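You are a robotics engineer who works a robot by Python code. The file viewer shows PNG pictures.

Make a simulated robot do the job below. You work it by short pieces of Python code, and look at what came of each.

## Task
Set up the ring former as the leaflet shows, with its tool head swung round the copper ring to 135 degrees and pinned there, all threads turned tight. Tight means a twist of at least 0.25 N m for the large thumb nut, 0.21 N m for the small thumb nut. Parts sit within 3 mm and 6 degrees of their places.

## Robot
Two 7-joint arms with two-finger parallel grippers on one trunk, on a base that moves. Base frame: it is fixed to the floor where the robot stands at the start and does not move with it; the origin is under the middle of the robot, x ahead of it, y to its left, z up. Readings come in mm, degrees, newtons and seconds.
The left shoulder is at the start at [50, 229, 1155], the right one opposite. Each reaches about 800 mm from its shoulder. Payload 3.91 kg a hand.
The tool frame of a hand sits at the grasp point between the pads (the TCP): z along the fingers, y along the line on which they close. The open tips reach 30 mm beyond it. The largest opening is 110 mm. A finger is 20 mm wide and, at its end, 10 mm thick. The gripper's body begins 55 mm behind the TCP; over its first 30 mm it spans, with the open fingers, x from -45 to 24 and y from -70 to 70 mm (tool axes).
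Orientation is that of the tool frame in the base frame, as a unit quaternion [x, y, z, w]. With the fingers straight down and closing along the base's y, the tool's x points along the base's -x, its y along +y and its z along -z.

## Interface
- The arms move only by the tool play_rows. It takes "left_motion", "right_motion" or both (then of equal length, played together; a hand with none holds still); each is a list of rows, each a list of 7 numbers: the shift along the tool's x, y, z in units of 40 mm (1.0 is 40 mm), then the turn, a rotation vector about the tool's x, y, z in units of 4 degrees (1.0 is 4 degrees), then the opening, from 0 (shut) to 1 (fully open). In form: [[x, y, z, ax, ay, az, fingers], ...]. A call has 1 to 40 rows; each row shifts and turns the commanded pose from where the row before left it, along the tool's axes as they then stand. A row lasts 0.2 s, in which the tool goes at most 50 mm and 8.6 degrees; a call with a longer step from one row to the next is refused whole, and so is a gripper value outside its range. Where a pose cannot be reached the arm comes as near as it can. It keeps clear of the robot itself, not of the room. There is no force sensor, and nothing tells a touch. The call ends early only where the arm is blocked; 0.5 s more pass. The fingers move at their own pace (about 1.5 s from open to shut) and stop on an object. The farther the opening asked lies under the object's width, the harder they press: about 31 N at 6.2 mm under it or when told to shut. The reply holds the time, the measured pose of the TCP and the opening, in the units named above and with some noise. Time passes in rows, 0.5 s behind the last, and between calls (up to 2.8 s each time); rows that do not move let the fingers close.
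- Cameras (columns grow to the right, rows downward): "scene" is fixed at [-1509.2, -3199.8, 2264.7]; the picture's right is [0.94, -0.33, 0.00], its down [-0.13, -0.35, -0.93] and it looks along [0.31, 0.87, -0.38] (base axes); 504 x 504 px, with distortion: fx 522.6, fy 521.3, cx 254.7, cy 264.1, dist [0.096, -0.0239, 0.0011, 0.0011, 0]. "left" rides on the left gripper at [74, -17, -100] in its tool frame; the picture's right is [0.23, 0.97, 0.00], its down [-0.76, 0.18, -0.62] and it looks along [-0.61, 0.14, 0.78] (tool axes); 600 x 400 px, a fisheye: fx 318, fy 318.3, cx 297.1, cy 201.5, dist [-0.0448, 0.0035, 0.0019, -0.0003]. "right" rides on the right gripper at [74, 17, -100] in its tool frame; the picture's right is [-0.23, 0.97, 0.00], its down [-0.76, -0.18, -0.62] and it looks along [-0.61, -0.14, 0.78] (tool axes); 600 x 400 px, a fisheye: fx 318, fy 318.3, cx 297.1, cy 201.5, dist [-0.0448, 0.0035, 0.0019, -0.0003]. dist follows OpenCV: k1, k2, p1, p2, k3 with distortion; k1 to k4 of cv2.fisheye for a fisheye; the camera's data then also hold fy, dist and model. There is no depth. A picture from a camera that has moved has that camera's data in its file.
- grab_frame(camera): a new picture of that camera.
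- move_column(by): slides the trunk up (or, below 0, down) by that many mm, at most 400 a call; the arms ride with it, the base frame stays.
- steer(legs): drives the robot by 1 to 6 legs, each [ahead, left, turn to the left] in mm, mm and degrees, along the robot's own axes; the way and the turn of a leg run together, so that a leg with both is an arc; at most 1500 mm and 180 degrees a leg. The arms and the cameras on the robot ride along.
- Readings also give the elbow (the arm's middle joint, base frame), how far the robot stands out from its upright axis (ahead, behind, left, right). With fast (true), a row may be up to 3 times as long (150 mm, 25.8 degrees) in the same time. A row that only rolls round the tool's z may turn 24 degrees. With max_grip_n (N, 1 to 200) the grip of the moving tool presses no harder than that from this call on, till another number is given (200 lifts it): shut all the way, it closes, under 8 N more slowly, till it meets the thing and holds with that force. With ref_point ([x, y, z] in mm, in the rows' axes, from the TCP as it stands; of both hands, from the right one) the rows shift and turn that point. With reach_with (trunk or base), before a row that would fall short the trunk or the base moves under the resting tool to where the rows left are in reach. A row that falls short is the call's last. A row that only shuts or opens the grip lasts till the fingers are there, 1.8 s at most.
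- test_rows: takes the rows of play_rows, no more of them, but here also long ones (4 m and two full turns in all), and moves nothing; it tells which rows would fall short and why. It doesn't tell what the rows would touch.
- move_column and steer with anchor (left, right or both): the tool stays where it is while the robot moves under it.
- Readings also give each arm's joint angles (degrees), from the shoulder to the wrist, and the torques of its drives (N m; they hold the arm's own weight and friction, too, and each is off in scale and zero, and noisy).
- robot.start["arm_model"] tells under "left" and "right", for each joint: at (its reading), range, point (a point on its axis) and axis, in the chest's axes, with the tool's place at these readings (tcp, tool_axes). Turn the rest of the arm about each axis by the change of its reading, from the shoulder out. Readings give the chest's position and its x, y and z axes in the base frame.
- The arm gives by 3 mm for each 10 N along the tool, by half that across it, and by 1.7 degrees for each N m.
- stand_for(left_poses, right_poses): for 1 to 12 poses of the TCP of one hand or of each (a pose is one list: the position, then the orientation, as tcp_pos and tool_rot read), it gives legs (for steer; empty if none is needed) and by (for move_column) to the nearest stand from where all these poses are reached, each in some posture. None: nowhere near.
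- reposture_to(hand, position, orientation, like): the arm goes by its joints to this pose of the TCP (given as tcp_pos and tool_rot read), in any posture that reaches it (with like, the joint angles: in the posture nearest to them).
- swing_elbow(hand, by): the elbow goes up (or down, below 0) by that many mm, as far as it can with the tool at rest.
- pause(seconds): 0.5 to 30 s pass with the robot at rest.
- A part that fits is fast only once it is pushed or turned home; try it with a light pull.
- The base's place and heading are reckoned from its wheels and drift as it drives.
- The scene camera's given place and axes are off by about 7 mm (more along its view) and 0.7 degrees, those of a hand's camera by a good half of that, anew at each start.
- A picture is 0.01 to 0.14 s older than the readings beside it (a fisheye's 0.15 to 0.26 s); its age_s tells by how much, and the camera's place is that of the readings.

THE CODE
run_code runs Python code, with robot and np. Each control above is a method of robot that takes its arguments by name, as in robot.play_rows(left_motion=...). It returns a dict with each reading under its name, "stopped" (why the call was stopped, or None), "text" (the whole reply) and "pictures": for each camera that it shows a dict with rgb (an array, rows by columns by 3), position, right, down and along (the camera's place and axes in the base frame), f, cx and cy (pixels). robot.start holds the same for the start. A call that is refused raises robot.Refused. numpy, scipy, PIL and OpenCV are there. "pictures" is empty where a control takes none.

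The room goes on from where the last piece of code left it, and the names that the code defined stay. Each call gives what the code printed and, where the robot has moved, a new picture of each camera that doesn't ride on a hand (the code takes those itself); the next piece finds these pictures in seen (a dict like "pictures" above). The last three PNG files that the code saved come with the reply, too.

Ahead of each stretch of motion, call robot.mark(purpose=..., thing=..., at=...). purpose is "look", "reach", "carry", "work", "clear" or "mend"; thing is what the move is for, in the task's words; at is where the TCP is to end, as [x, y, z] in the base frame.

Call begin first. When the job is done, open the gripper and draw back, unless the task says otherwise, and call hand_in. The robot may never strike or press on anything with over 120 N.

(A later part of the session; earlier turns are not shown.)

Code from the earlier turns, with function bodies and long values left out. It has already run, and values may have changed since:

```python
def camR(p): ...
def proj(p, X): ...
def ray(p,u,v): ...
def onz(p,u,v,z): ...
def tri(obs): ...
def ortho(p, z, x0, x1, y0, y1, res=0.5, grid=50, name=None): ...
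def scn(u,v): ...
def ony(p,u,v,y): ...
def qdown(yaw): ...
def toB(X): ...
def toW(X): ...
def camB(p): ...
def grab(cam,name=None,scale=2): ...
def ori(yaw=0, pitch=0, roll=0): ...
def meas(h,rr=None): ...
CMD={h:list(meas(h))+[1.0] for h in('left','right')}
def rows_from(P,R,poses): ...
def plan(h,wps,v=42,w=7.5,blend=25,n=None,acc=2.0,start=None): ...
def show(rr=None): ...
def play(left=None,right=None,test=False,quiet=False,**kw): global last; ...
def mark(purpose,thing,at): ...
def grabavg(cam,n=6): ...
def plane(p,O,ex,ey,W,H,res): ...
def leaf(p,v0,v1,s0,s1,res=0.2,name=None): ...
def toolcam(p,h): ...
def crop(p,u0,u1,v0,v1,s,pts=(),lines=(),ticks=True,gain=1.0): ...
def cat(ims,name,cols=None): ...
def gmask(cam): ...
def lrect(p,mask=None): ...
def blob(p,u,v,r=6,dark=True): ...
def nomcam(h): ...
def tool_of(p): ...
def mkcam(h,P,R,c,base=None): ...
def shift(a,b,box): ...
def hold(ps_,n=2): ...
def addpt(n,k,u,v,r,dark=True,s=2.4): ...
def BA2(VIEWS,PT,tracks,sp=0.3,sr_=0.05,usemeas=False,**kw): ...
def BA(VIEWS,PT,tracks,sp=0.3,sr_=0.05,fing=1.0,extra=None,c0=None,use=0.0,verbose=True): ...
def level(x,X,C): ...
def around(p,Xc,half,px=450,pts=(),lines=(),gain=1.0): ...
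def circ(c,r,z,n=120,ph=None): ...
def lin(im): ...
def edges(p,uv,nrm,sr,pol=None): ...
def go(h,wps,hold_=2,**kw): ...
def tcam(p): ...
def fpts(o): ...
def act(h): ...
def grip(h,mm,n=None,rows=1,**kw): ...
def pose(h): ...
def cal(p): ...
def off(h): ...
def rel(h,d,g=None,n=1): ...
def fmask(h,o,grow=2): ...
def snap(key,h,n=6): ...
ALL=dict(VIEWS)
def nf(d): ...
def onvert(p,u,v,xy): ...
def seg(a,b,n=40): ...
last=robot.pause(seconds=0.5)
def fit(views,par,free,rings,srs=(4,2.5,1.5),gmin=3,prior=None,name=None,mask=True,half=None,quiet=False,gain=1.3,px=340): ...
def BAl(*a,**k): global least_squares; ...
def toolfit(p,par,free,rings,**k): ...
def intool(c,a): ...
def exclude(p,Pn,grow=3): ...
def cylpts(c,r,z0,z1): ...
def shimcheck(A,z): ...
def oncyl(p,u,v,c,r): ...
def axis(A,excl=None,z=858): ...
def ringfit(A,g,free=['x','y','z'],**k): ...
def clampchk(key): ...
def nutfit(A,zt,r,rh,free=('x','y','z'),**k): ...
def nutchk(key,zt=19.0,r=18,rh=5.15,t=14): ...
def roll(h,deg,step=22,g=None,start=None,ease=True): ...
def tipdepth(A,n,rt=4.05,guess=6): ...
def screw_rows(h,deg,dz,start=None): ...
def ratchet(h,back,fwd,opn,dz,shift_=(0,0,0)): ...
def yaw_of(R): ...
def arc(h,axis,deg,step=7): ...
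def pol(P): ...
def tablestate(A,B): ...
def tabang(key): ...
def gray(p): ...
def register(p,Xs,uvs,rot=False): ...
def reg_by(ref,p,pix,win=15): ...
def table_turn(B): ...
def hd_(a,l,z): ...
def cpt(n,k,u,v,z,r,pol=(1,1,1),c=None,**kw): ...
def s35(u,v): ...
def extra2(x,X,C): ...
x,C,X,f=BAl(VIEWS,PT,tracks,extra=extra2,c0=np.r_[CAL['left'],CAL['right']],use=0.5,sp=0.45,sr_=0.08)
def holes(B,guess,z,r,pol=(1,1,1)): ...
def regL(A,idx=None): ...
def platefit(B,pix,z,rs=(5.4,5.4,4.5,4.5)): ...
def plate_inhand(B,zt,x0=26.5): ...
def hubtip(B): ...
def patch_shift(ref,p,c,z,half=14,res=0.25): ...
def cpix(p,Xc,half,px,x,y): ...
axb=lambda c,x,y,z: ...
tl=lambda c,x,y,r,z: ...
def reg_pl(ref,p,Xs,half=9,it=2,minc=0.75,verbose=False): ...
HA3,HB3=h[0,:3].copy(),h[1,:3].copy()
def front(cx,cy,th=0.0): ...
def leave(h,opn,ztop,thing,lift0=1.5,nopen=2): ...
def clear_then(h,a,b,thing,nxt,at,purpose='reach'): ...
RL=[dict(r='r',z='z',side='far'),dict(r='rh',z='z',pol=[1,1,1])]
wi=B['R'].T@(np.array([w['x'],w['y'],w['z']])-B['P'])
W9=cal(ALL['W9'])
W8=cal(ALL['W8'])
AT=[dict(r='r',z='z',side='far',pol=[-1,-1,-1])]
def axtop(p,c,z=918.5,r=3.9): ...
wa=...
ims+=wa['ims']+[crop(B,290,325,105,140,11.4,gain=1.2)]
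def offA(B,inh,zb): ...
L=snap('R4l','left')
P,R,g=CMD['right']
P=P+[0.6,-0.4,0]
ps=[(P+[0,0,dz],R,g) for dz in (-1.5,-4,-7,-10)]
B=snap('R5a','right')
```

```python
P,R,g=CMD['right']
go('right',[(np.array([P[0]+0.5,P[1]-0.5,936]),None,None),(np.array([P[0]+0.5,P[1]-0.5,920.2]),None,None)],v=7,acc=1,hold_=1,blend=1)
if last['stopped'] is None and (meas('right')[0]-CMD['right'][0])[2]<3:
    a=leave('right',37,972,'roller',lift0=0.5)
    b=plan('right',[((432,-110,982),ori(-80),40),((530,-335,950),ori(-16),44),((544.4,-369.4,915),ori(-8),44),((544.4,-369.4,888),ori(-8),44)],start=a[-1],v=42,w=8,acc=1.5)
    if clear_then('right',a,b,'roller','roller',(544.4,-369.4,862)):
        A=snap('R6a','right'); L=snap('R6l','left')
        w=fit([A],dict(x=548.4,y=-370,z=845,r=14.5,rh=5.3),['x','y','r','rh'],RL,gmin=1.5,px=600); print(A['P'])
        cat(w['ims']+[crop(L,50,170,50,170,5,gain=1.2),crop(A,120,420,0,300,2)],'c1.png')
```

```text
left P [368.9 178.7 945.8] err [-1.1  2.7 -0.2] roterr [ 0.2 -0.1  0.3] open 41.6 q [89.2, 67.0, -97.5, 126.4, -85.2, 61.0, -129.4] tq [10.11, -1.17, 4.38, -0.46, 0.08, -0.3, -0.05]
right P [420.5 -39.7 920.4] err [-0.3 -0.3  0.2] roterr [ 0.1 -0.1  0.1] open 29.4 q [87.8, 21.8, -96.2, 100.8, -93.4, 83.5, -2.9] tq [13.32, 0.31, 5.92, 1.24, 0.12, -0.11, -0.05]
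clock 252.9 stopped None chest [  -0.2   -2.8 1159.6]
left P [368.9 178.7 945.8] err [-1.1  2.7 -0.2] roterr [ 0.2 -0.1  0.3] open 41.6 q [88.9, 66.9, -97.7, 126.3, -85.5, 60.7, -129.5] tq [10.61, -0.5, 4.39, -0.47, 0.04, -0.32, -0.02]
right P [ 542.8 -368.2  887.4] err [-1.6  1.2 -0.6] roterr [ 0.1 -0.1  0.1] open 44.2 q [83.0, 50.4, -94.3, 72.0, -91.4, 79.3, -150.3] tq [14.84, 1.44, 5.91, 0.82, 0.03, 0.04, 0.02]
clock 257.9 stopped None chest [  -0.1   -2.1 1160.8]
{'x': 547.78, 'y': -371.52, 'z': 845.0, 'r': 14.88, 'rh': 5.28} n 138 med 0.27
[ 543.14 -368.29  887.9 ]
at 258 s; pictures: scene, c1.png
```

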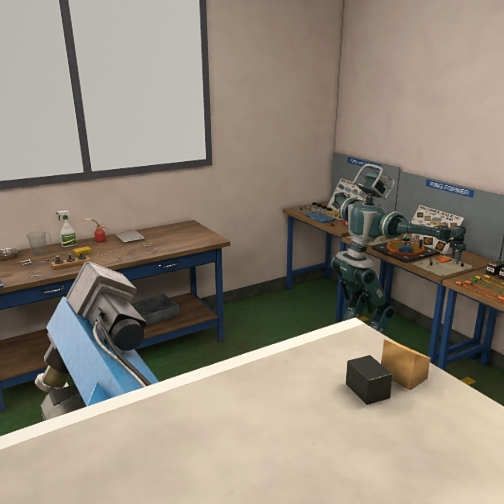

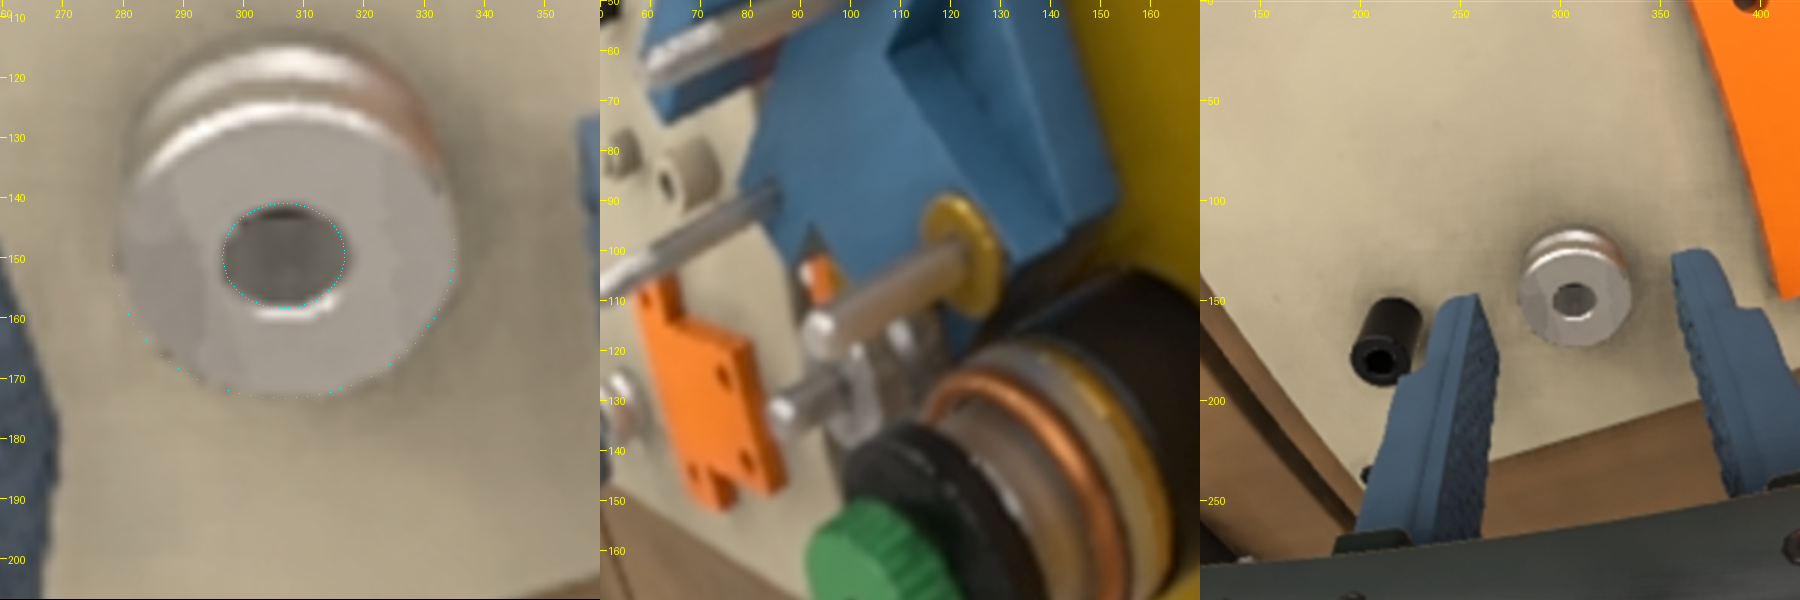

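```python
P=np.array([544.4,-371.4,862.0])
go('right',[(P,None,42)],hold_=1,v=14,quiet=True)
grip('right',0,rows=2)
B=snap('R7a','right'); print(B['P'])
w=fit([B],dict(x=547.8,y=-371.4,z=845.0,r=14.7,rh=5.4),['x','y','rh'],RL,gmin=1.5,px=600); wi=B['R'].T@(np.array([w['x'],w['y'],w['z']])-B['P']); print(wi)
ims=w['ims']
if 28<last['right_opening']<31 and -6<wi[0]<-2 and abs(wi[1])<1.5:
    P0=CMD['right'][0].copy(); tg=np.array([397.3,-15.2])-(ori(-8)@wi)[:2]
    wp=[(P0+[0,0,35],None,None),((490,-250,980),None,None),((410,-60,992),None,None),((tg[0],tg[1],994),None,None),((tg[0],tg[1],988),None,None)]
    ps=hold(plan('right',wp,v=36,blend=15))
    mark('carry','roller',(tg[0],tg[1],920.5))
    play(right=ps)
    B=snap('R8a','right'); L=snap('R8l','left'); print(B['P'])
    ims+=[crop(B,230,370,70,210,4.3,gain=1.3,lines=[circ(HB3,3.8,918.5)]),crop(L,20,140,80,200,5,gain=1.3)]
cat(ims,'c1.png')
```

```text
left P [368.9 178.7 945.8] err [-1.1  2.7 -0.2] roterr [ 0.2 -0.1  0.3] open 41.6 q [88.9, 66.9, -97.7, 126.3, -85.5, 60.7, -129.5] tq [10.56, -1.11, 4.59, -0.4, 0.12, -0.25, -0.03]
right P [ 543.6 -370.1  861.7] err [-0.8  1.3 -0.3] roterr [ 0.1 -0.1  0.1] open 28.7 q [80.1, 49.4, -94.6, 69.5, -91.9, 76.3, -151.5] tq [14.36, 1.05, 5.76, 0.82, -0.02, -0.03, -0.07]
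clock 260.0 stopped None chest [  -0.1   -2.  1160.8]
[ 543.69 -370.1   861.24]
{'x': 547.52, 'y': -370.55, 'z': 845.0, 'r': 14.7, 'rh': 5.18} n 122 med 0.2
[-3.83  0.1  16.24]
left P [368.9 178.7 945.7] err [-1.1  2.7 -0.3] roterr [ 0.2 -0.1  0.3] open 41.6 q [89.5, 67.0, -97.3, 126.5, -84.8, 61.3, -129.4] tq [10.7, -0.54, 4.38, -1.55, 0.12, -0.32, -0.19]
right P [393.1 -14.5 986.1] err [-0.4  0.2 -1.9] roterr [ 0.1 -0.1  0.1] open 28.7 q [93.1, 18.5, -89.7, 104.2, -86.9, 90.5, -86.5] tq [13.62, 0.79, 6.38, 0.48, -0.01, -0.09, -0.1]
clock 263.5 stopped None chest [   0.5   -2.9 1156.4]
[393.24 -14.4  985.68]
at 264 s; pictures: scene, c1.png
```

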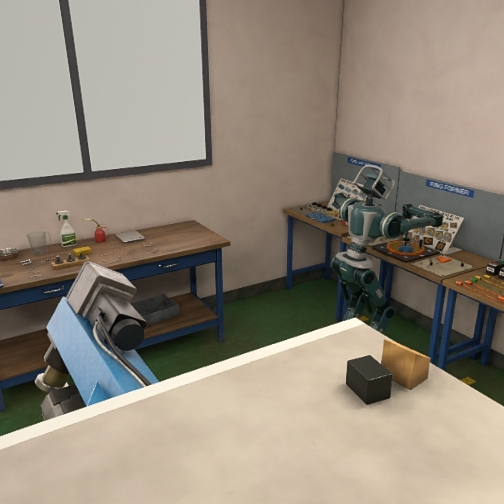

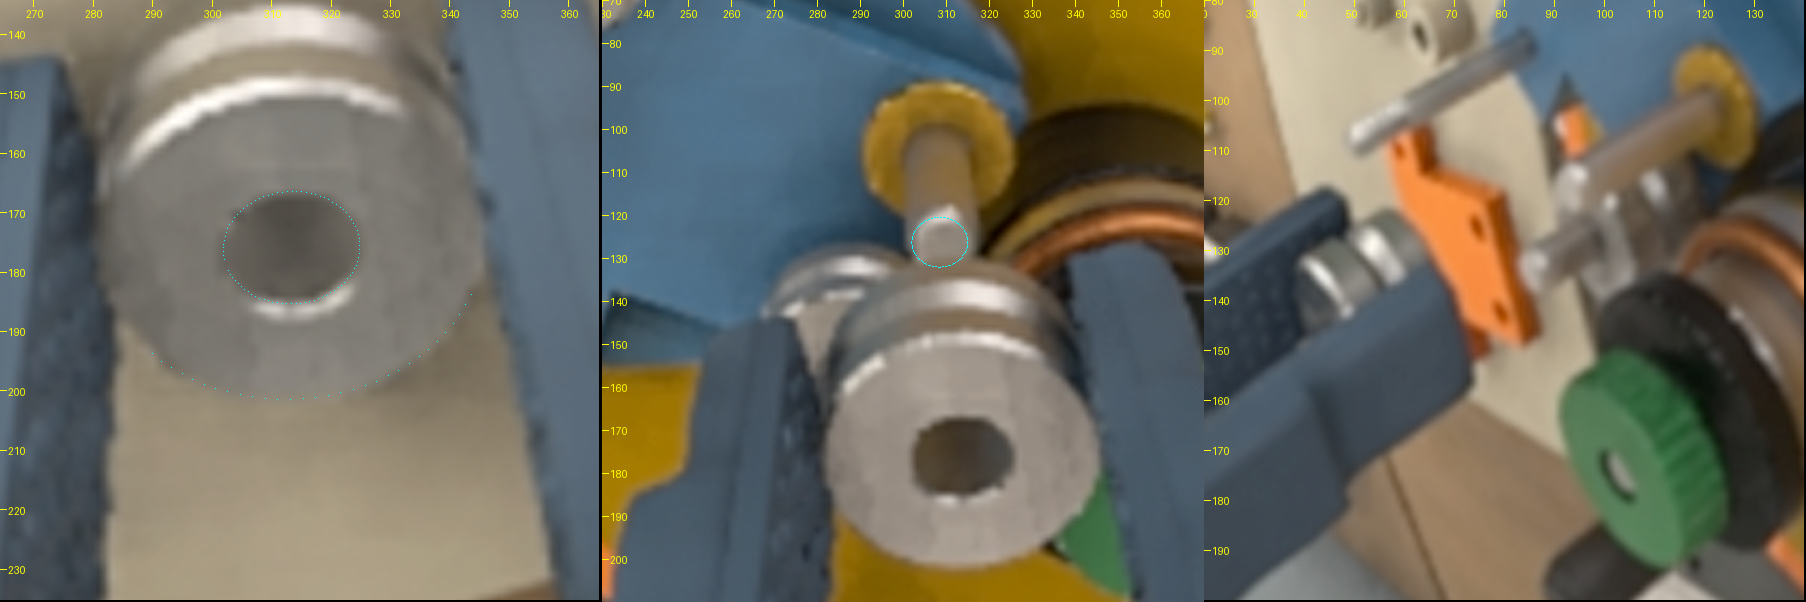

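```python
R8=B
tB=onz(R8,309.2,126.5,918.5); d=tB-axb(R8,wi[0]-0.2,wi[1],33.5); print(tB,d)
cat([crop(R8,150,450,0,220,4,gain=1.2)],'c2.png')
P=CMD['right'][0]+[d[0]*0.8,d[1]*0.8,0]; P[2]=956
go('right',[(P,None,None)],v=12)
B=snap('R9a','right'); L=snap('R9l','left'); print(B['P'],tB-axb(B,wi[0]-0.2,wi[1],33.5))
cat([crop(B,150,450,0,220,4,gain=1.2),crop(L,60,140,80,160,7,gain=1.3)],'c1.png',1)
```

```text
[396.77 -15.17 918.5 ] [ -0.48  -0.28 -33.68]
left P [369.  178.8 945.7] err [-1.   2.8 -0.3] roterr [ 0.2 -0.1  0.3] open 41.6 q [89.5, 67.0, -97.3, 126.5, -84.8, 61.3, -129.4] tq [10.63, -1.17, 4.12, -0.85, 0.12, -0.29, -0.09]
right P [394.9 -14.9 954.5] err [ 1.8  0.  -1.5] roterr [ 0.1 -0.1  0.1] open 28.7 q [90.1, 18.6, -92.2, 104.3, -90.5, 87.8, -86.4] tq [13.07, -0.15, 6.47, 0.47, -0.06, -0.14, -0.06]
clock 265.0 stopped None chest [   0.5   -2.9 1156.4]
[393.91 -14.93 954.43] [-1.13  0.21 -2.43]
at 265 s; pictures: scene, c2.png, c1.png
```

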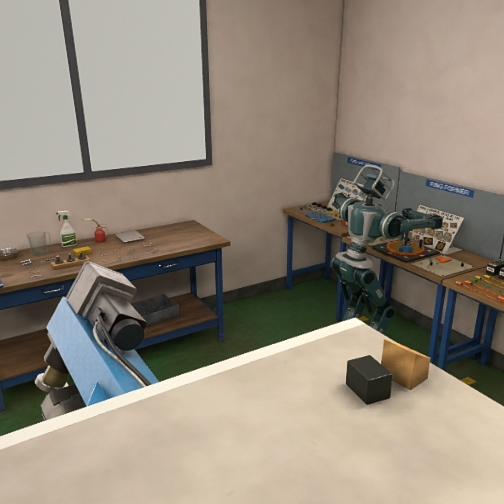

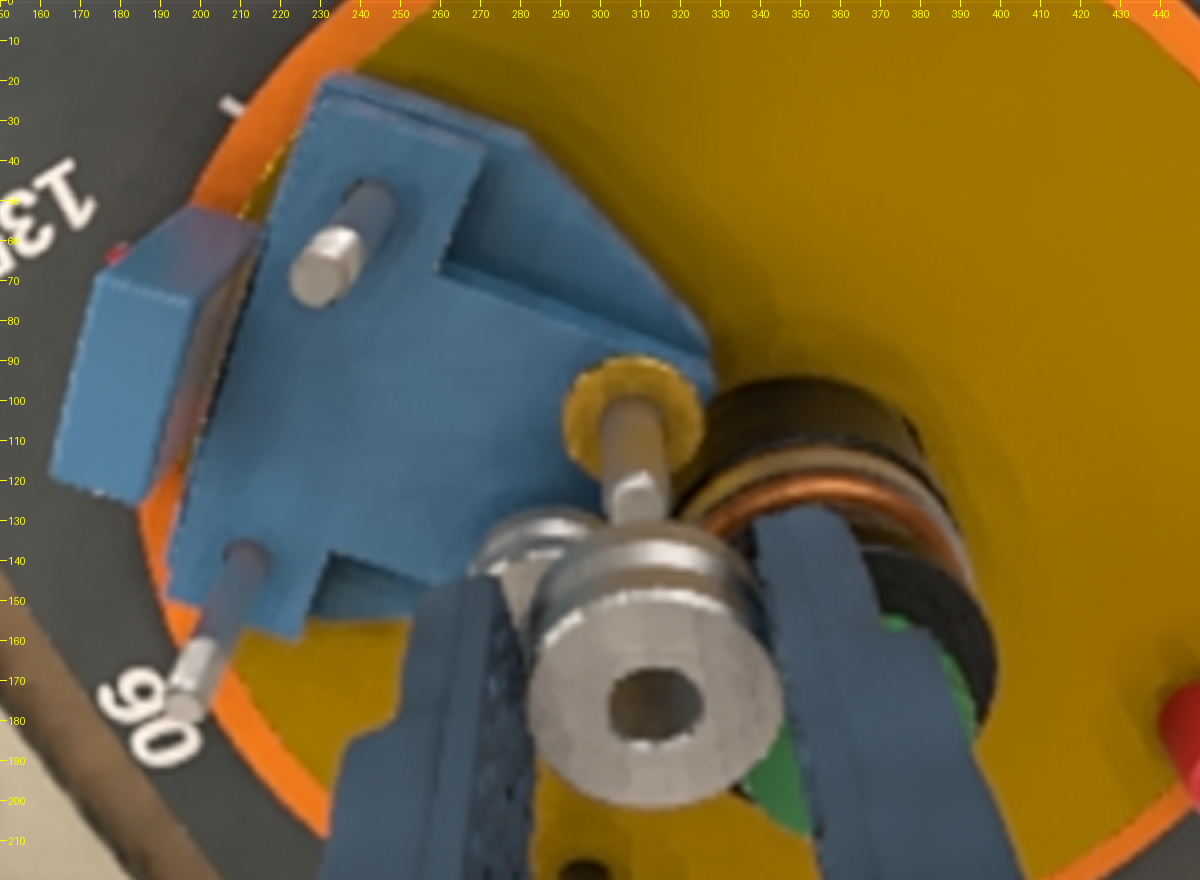

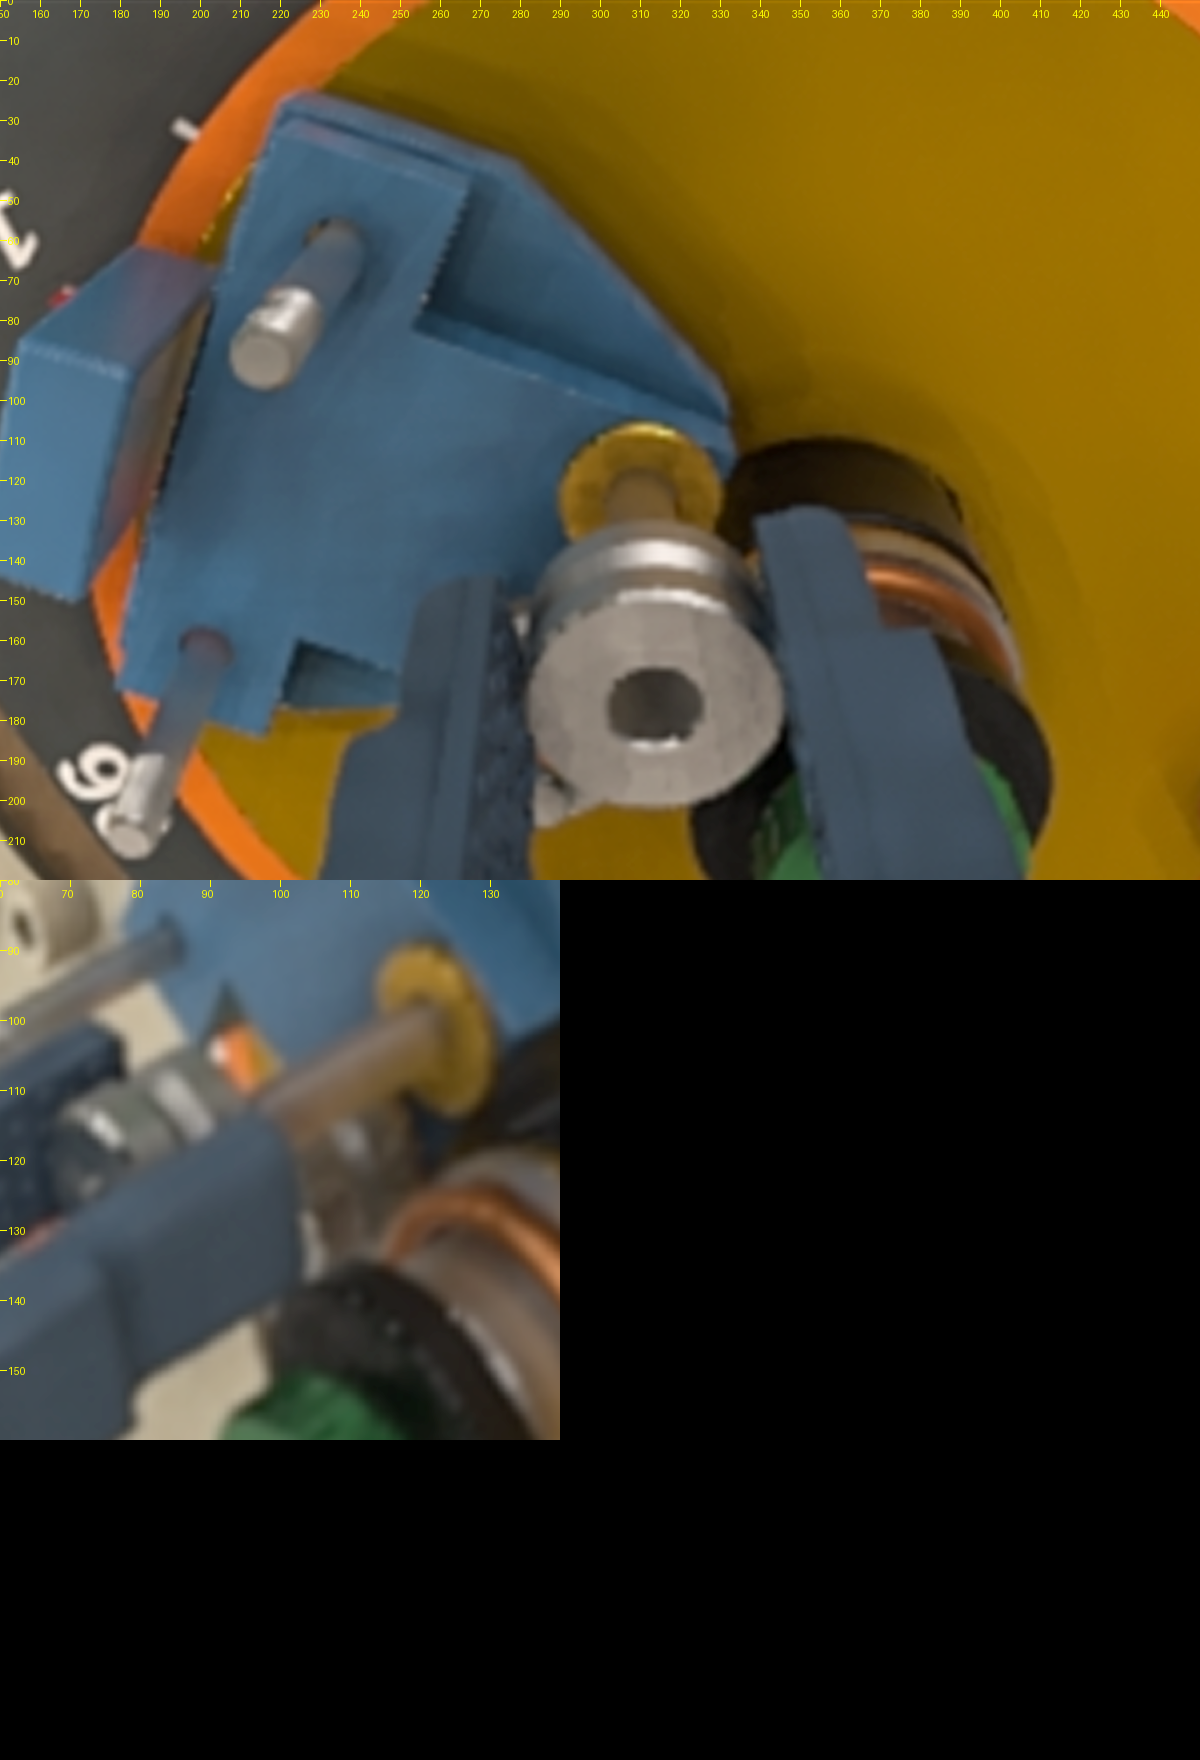

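```python
LM8=[onz(R8,232.3,138,883.7),onz(R8,259.5,67.5,883.7),onz(R8,270,36,883.7),onz(R8,225,159.5,883.7),np.r_[onz(R8,228.5,70.5,932),7],np.r_[onz(R8,308,92,886.7),8],onz(R8,197,74,920)]
B9=reg_pl(R8,B,LM8,verbose=True); d=tB-axb(B9,wi[0]-0.2,wi[1],33.5); print(B9['P'],d)
```

```text
reg [-0.84  0.45  1.43 -0.01 -0.01 -0.01] res 0.69
[400.5 -75.2 883.7] [ 0.34 -0.35  0.99]
[359.8 -34.6 883.7] [ 0.27 -0.19  0.98]
[342.5 -19.8 883.7] [-0.31  0.16  0.96]
[414.8 -89.1 883.7] [-1.68  2.58  0.91]
[344.9 -39.4 932. ] [ 0.3  -0.23  0.98]
[387.  -11.3 886.7] [-0.03  0.03  0.89]
[340.8 -60.3 920. ] [-0.09  0.56  0.99]
reg [-0.13  0.12  0.31 -0.02 -0.01 -0.01] res 0.68
[392.94 -14.36 956.17] [-0.16 -0.36 -4.17]
at 265 s; pictures: none, as the robot has not moved
```

```python
P,R,g=CMD['right']; P=P+[-0.1,-0.3,0]
ps=[(P+[0,0,dz],R,g) for dz in (-2,-5,-8,-11)]
play(right=hold(ps,1))
B=snap('R10a','right'); B9=reg_pl(R8,B,[LM8[i] for i in (0,1,2,4,5,6)]); d=tB-axb(B9,wi[0]-0.2,wi[1],33.5); print(B9['P'],d)
cat([crop(B,230,400,80,230,5,gain=1.3)],'c1.png')
SP=[dict(r='r',z='z',side='far',pol=[1,1,1])]
Vs=[cal(ALL[k]) for k in ('R6a','R7a','X1')]+[C['BP1']]
ims=[around(p,(558,-428,842),22,340,gain=1.6) for p in Vs]
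Vs1=[cal(ALL[k]) for k in ('R1a','X1','W1','W6')]
ims+=[around(p,(378,-298,842),22,340,gain=1.6) for p in Vs1]
cat(ims,'c2.png',4)
```

```text
left P [369.  178.7 945.7] err [-1.   2.7 -0.3] roterr [ 0.2 -0.1  0.3] open 41.6 q [89.5, 67.0, -97.3, 126.5, -84.8, 61.3, -129.4] tq [10.29, -1.29, 3.94, -0.71, 0.15, -0.26, -0.14]
right P [391.7 -14.8 943.2] err [-1.3  0.5 -1.8] roterr [ 0.1 -0.1  0.1] open 28.7 q [89.0, 18.5, -93.2, 104.4, -91.9, 86.9, -86.2] tq [13.66, -0.64, 6.53, 0.69, -0.03, -0.12, -0.05]
clock 266.1 stopped None chest [   0.5   -2.9 1156.4]
reg [ 0.74 -0.89  2.44  0.02 -0.02  0.01] res 0.72
reg [-0.05 -0.02  0.28  0.03 -0.01  0.01] res 0.65
[392.53 -15.01 945.09] [0.21 0.28 6.91]
at 266 s; pictures: scene, c1.png, c2.png
```

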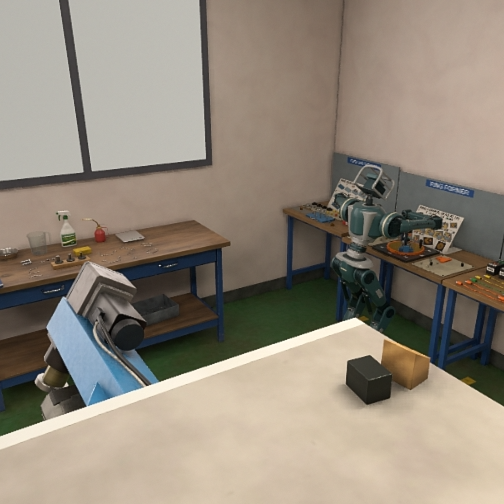

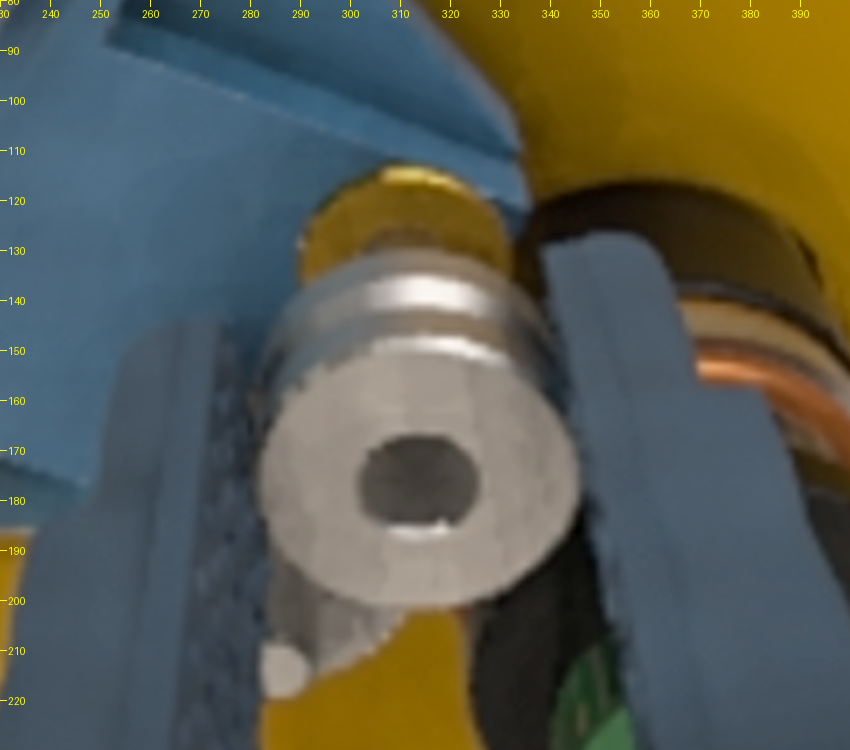

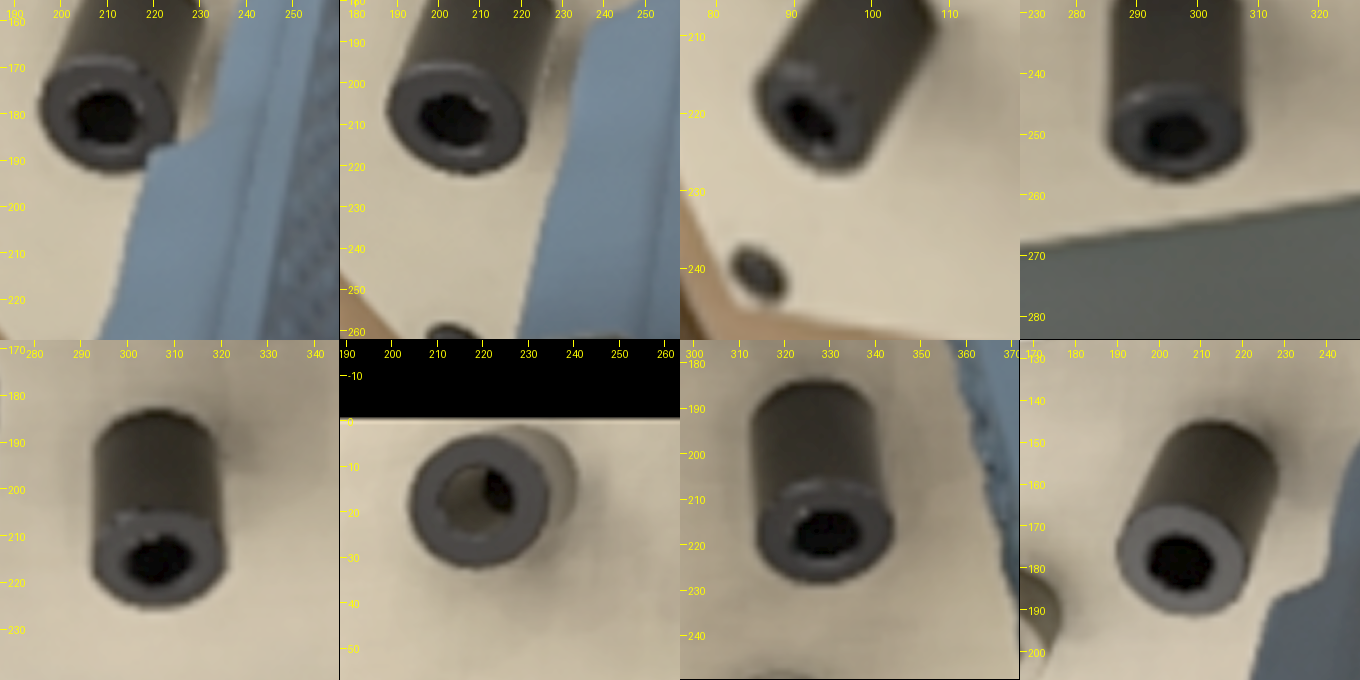

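```python
P,R,g=CMD['right']
go('right',[(np.array([P[0],P[1],920.0]),None,None)],v=7,acc=1,hold_=1)
B=snap('R11a','right')
SPS=[dict(r='r',z=('z0','z1'),pol=[1,1,1])]
s1=fit(Vs1,dict(x=378,y=-298,z0=828,z1=853,r=8.3),['x','y','z0','z1','r'],SPS,gmin=3,srs=(6,4,2.5,1.5))
o=[cpix(p,(558,-428,842),22,340,x,y) for p,(x,y) in zip(Vs,[(106,118),(115,118),(132,123),(157,134)])]; t=tri(o)[0]; print(t)
s2=fit(Vs,dict(x=t[0],y=t[1],z0=828,z1=t[2],r=8.3),['x','y','z0','z1','r'],SPS,gmin=3,srs=(4,2.5,1.5))
cat(s1['ims']+s2['ims'],'c2.png',4); cat([crop(B,230,420,100,260,5,gain=1.3)],'c1.png')
```

```text
left P [368.7 178.7 946. ] err [-1.3  2.7 -0. ] roterr [ 0.2 -0.1  0.3] open 41.6 q [89.5, 67.0, -97.3, 126.5, -84.8, 61.3, -129.4] tq [10.73, -0.73, 4.52, -0.98, 0.0, -0.33, -0.13]
right P [392.3 -14.8 920. ] err [-0.7  0.5 -0. ] roterr [ 0.1 -0.1  0.1] open 28.6 q [86.8, 18.5, -94.9, 103.9, -94.4, 84.9, -86.5] tq [12.26, 0.49, 5.36, 0.13, -0.09, 0.03, -0.07]
clock 267.4 stopped None chest [   0.    -2.9 1156.6]
{'x': 376.41, 'y': -301.43, 'z0': 826.92, 'z1': 847.95, 'r': 8.84} n 339 med 0.24
[ 544.07 -426.47  848.22]
{'x': 544.3, 'y': -426.36, 'z0': 826.73, 'z1': 847.95, 'r': 8.76} n 232 med 0.19
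at 267 s; pictures: scene, c2.png, c1.png
```

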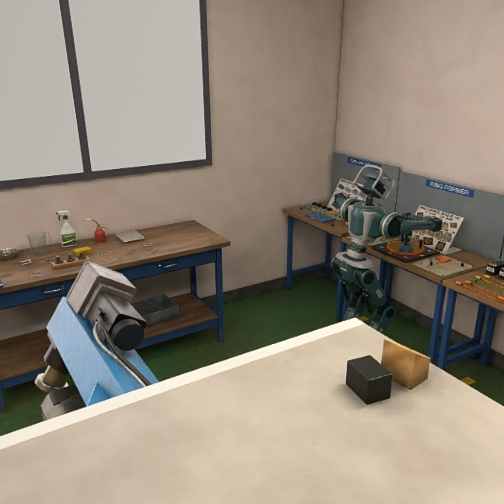

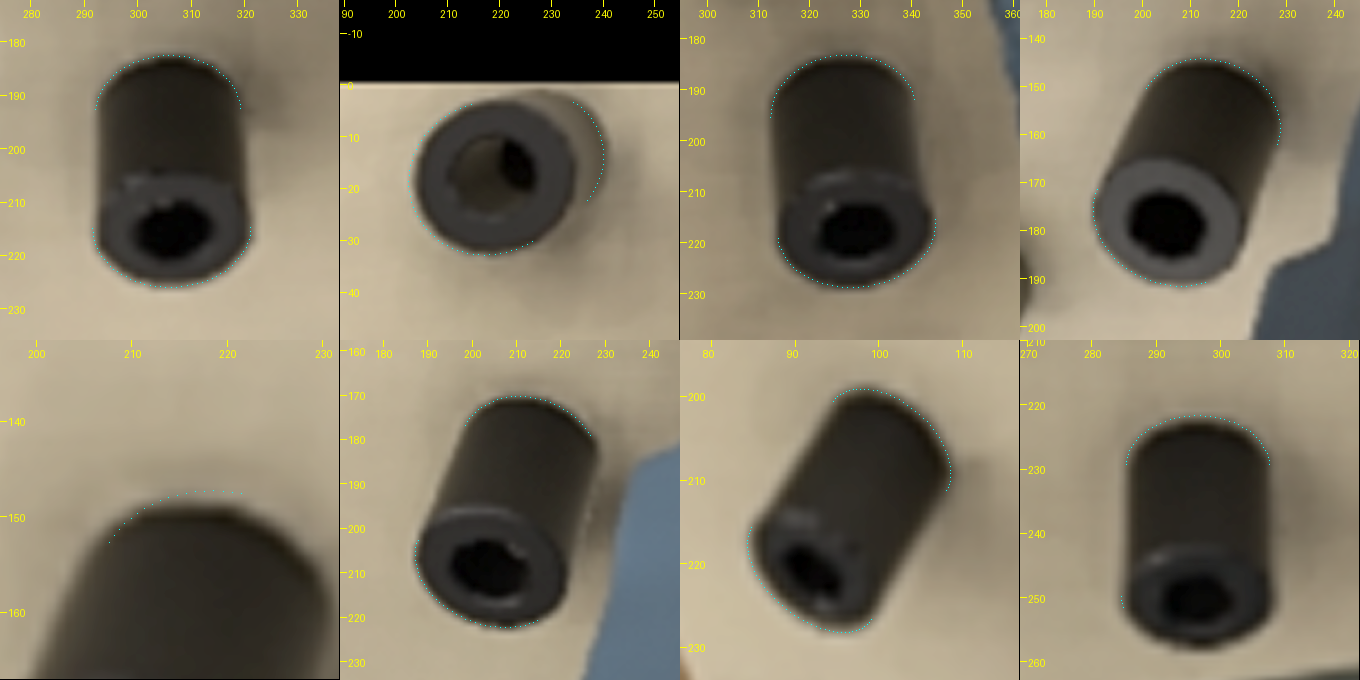

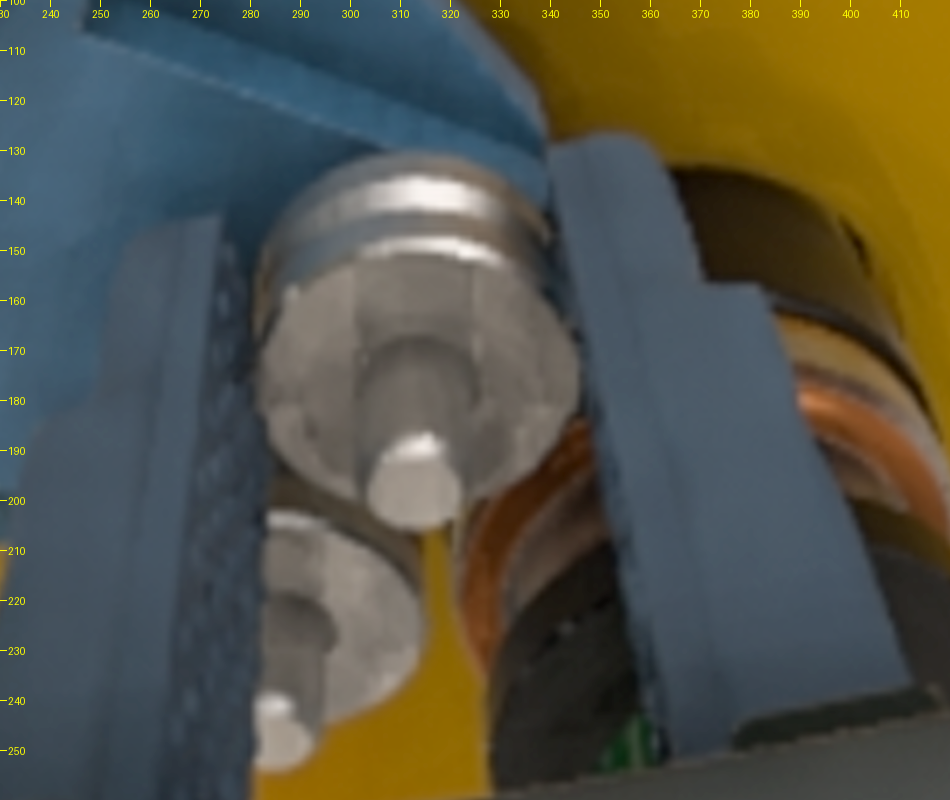

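```python
a=leave('right',36,972,'roller',lift0=0.5)
b=plan('right',[((388,-80,982),ori(-6),34),((378,-250,950),ori(0),32),((376.4,-301.4,915),ori(0),32),((376.4,-301.4,888),ori(0),32)],start=a[-1],v=42,w=8,acc=1.5)
if clear_then('right',a,b,'roller','black spacer',(376.4,-301.4,862)):
    A=snap('S1a','right'); L=snap('S1l','left')
    w=fit([A],dict(x=376.4,y=-301.4,z0=827,z1=848,r=8.8),['x','y'],SPS,gmin=3,px=600); print(A['P'])
    cat(w['ims']+[crop(L,50,170,50,170,5,gain=1.2)],'c1.png')
```

```text
left P [368.9 178.8 945.8] err [-1.1  2.8 -0.2] roterr [ 0.2 -0.1  0.3] open 41.6 q [89.6, 67.0, -97.3, 126.5, -84.8, 61.3, -129.4] tq [10.44, -1.37, 4.25, -0.76, 0.11, -0.29, -0.11]
right P [ 374.3 -301.9  885.7] err [-2.1 -0.5 -2.3] roterr [ 0.1 -0.1 -0.1] open 32.2 q [83.0, 69.9, -97.8, 119.7, -99.4, 78.6, -129.3] tq [8.63, 0.27, 5.75, 1.26, 0.09, 0.05, -0.02]
clock 271.7 stopped None chest [   0.4   -2.8 1156.4]
{'x': 376.91, 'y': -301.17, 'z0': 827.0, 'z1': 848.0, 'r': 8.8} n 92 med 0.19
[ 374.94 -300.91  885.73]
at 272 s; pictures: scene, c1.png
```

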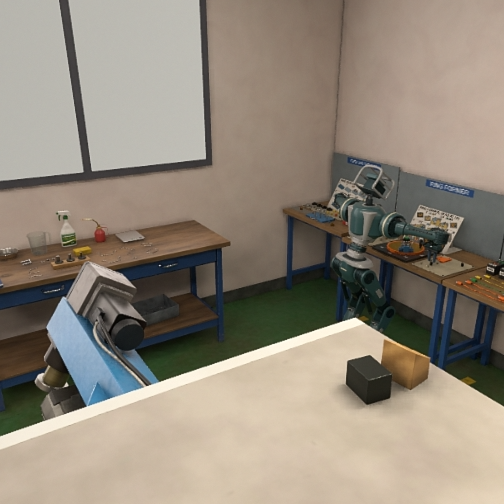

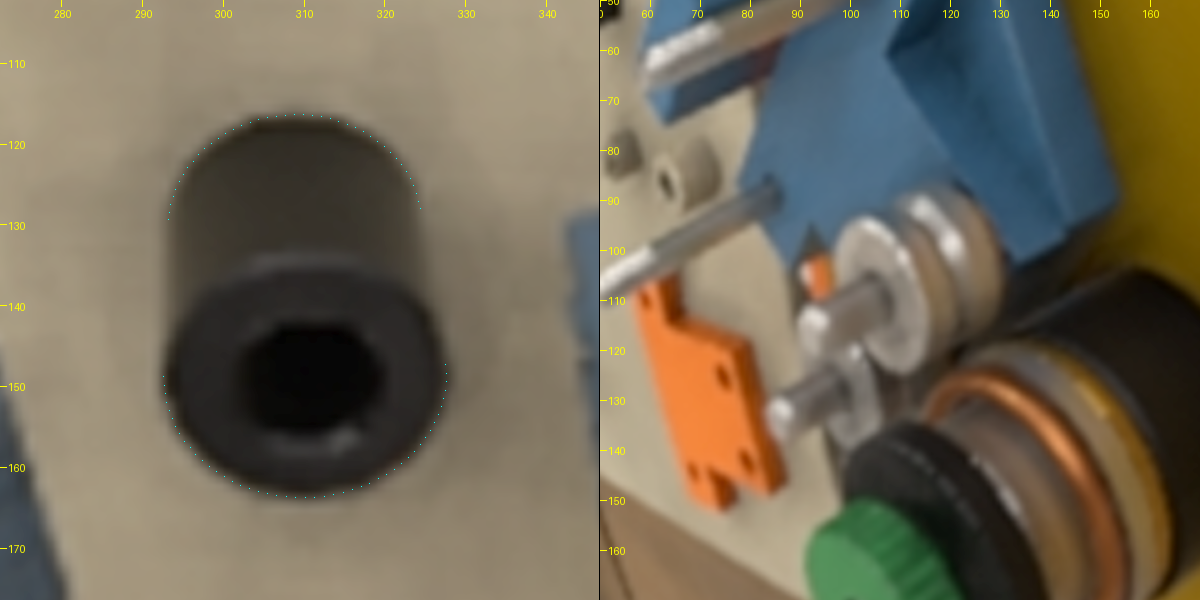

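```python
P=CMD['right'][0]+[1.0,0,0]; P[2]=863.0
go('right',[(P,None,30)],hold_=1,v=14,quiet=True)
grip('right',0,rows=2)
B=snap('S2a','right'); print(B['P'])
Bm=dict(B,mask=np.ones((400,600),np.uint8))
def spfit(B,x=0,z1=14.5):
    sel=lambda ph,p: np.abs(np.cos(ph))>0.55
    T=tcam(B); T['mask']=np.ones((400,600),np.uint8)
    return fit([T],dict(x=x,y=0,z=z1,r=8.8,xb=x),['x','y','xb'],[dict(r='r',z='z',pol=[1,1,1],side='far',sel=sel),dict(x='xb',r='r',z='z+21',pol=[1,1,1],side='near',sel=sel)],gmin=2,px=600)
w=spfit(B,z1=B['P'][2]-848); ims=w['ims']; wi=np.array([w['xb'],w['y'],w['z']+21])
if 15<last['right_opening']<18.5 and abs(wi[0])<3 and abs(wi[1])<1.5:
    P0=CMD['right'][0].copy(); tg=np.array([396.6,-89.3])-(ori(0)@wi)[:2]
    wp=[(P0+[0,0,35],None,None),((385,-210,985),None,None),((394,-115,996),None,None),((tg[0],tg[1],996),None,None),((tg[0],tg[1],993),None,None)]
    ps=hold(plan('right',wp,v=36,blend=15))
    mark('carry','black spacer',(tg[0],tg[1],919))
    play(right=ps)
    B=snap('S3a','right'); L=snap('S3l','left'); print(B['P'])
    ims+=[crop(B,240,380,70,210,4.3,gain=1.3,lines=[circ((396.5,-89.2),3.1,932)]),crop(L,0,120,60,180,5,gain=1.3)]
cat(ims,'c1.png')
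```

```text
left P [368.9 178.7 945.8] err [-1.1  2.7 -0.2] roterr [ 0.2 -0.1  0.3] open 41.6 q [89.6, 67.0, -97.3, 126.5, -84.8, 61.3, -129.4] tq [10.75, -1.16, 4.09, -0.58, 0.1, -0.38, -0.1]
right P [ 377.  -300.6  860.6] err [-0.4  0.8 -2.4] roterr [ 0.1 -0.1 -0.1] open 17.1 q [79.9, 68.5, -99.0, 117.7, -102.1, 75.5, -129.1] tq [9.35, 0.99, 5.73, 1.55, 0.0, -0.01, -0.05]
clock 274.0 stopped None chest [   0.5   -2.9 1156.4]
[ 377.77 -300.59  860.96]
{'x': 0.56, 'y': -0.06, 'z': 12.96, 'r': 8.8, 'xb': 0.8} n 61 med 0.08
left P [369.  178.7 945.7] err [-1.   2.7 -0.3] roterr [ 0.2 -0.1  0.3] open 41.6 q [89.5, 67.0, -97.4, 126.4, -84.9, 61.2, -129.4] tq [11.04, -0.6, 4.26, -1.03, 0.03, -0.3, -0.03]
right P [398.6 -89.3 992. ] err [ 1.2 -0.1 -1. ] roterr [ 0.1 -0.1 -0.1] open 17.1 q [93.8, 32.1, -89.7, 111.5, -86.3, 90.9, -100.6] tq [12.47, 0.51, 6.45, 0.25, 0.02, -0.13, -0.12]
clock 276.5 stopped None chest [   0.8   -3.6 1156.2]
[399.02 -89.36 991.49]
at 277 s; pictures: scene, c1.png
```

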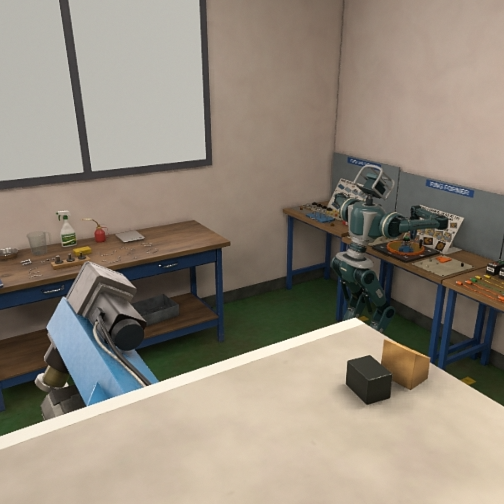

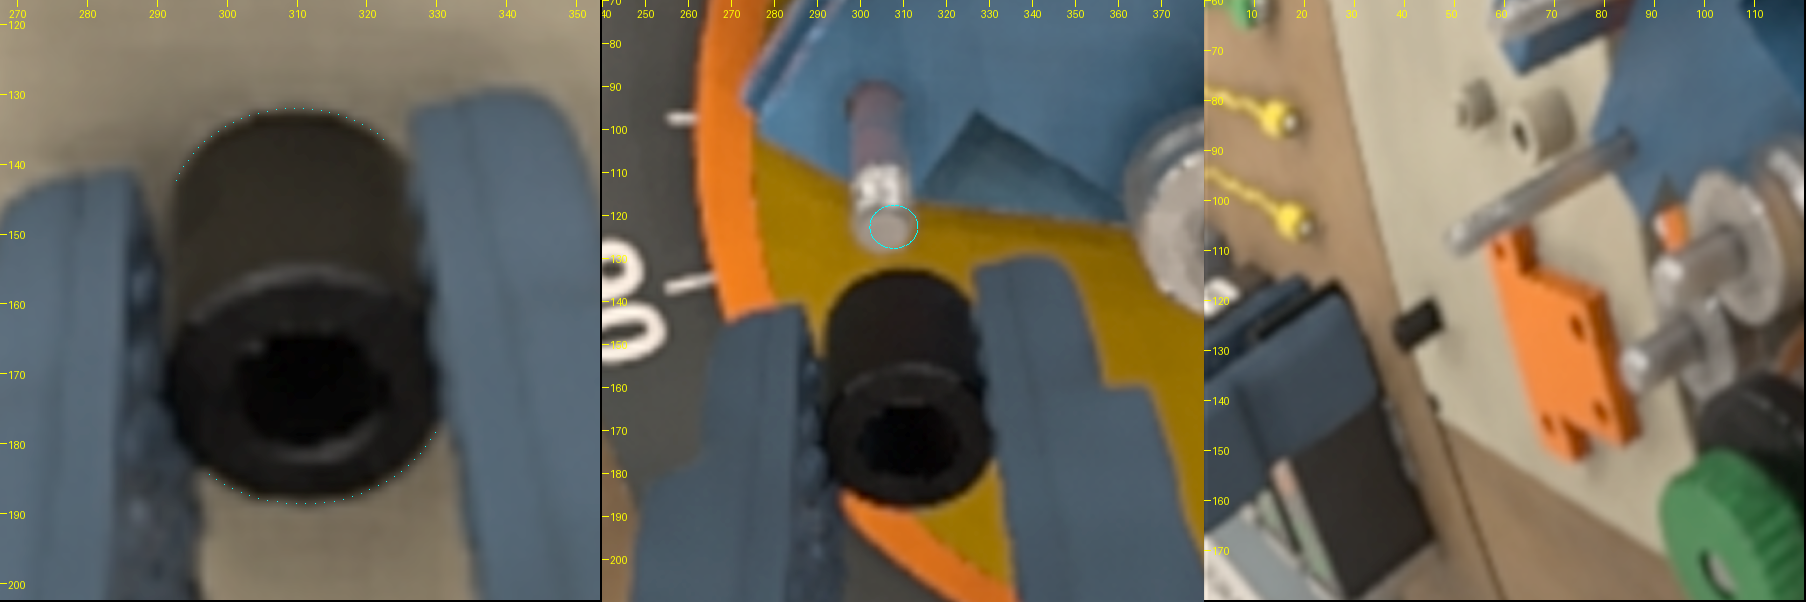

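```python
S3=B
tS=onz(S3,305.6,123.2,932); d=tS-axb(S3,*wi); print(tS,d)
P=CMD['right'][0]+[d[0]*0.6,d[1]*0.8,0]; P[2]=970
go('right',[(P,None,None)],v=12)
B=snap('S4a','right'); L=snap('S4l','left')
cat([crop(S3,180,480,0,180,3.2,gain=1.2),crop(B,180,480,0,180,3.2,gain=1.2),crop(L,10,90,70,140,8,gain=1.3)],'c1.png',2)
LMS=[onz(S3,327,96,883.7),onz(S3,276,101,883.7),np.r_[onz(S3,303,91,883.7),7],np.r_[onz(S3,259,97.5,839),9],np.r_[onz(S3,260,136,839),9]]
B9=reg_pl(S3,B,LMS,verbose=True); d=tS-axb(B9,*wi); print(B9['P'],d)
```

```text
[396.46 -90.5  932.  ] [ -1.77  -1.09 -25.53]
left P [368.9 178.8 945.8] err [-1.1  2.8 -0.2] roterr [ 0.2 -0.1  0.3] open 41.6 q [89.5, 67.0, -97.4, 126.4, -84.9, 61.2, -129.4] tq [10.58, -1.15, 4.36, -0.45, 0.08, -0.33, -0.05]
right P [394.9 -90.4 967.9] err [-1.4 -0.3 -2.1] roterr [ 0.1 -0.1 -0.1] open 17.1 q [91.4, 32.5, -91.4, 112.3, -89.2, 88.9, -100.4] tq [13.51, 0.26, 6.52, 0.25, 0.02, -0.01, -0.07]
clock 277.8 stopped None chest [   0.8   -3.6 1156.2]
reg [ 0.77 -0.92 -0.17 -0.    0.01 -0.01] res 0.19
[401.3 -75.3 883.7] [-0.02  0.    0.98]
[ 396.9 -110.7  883.7] [-0.64 -0.05  0.94]
[394.  -90.7 883.7] [0.08 0.31 0.95]
[ 406.1 -130.9  839. ] [ 0.12 -0.07  0.99]
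[ 442.2 -140.7  839. ] [ 0.15 -0.08  0.98]
reg [ 0.18 -0.04 -0.24  0.01  0.01 -0.  ] res 0.21
[396.66 -90.84 967.7 ] [ 0.57  0.36 -1.74]
at 278 s; pictures: scene, c1.png
```

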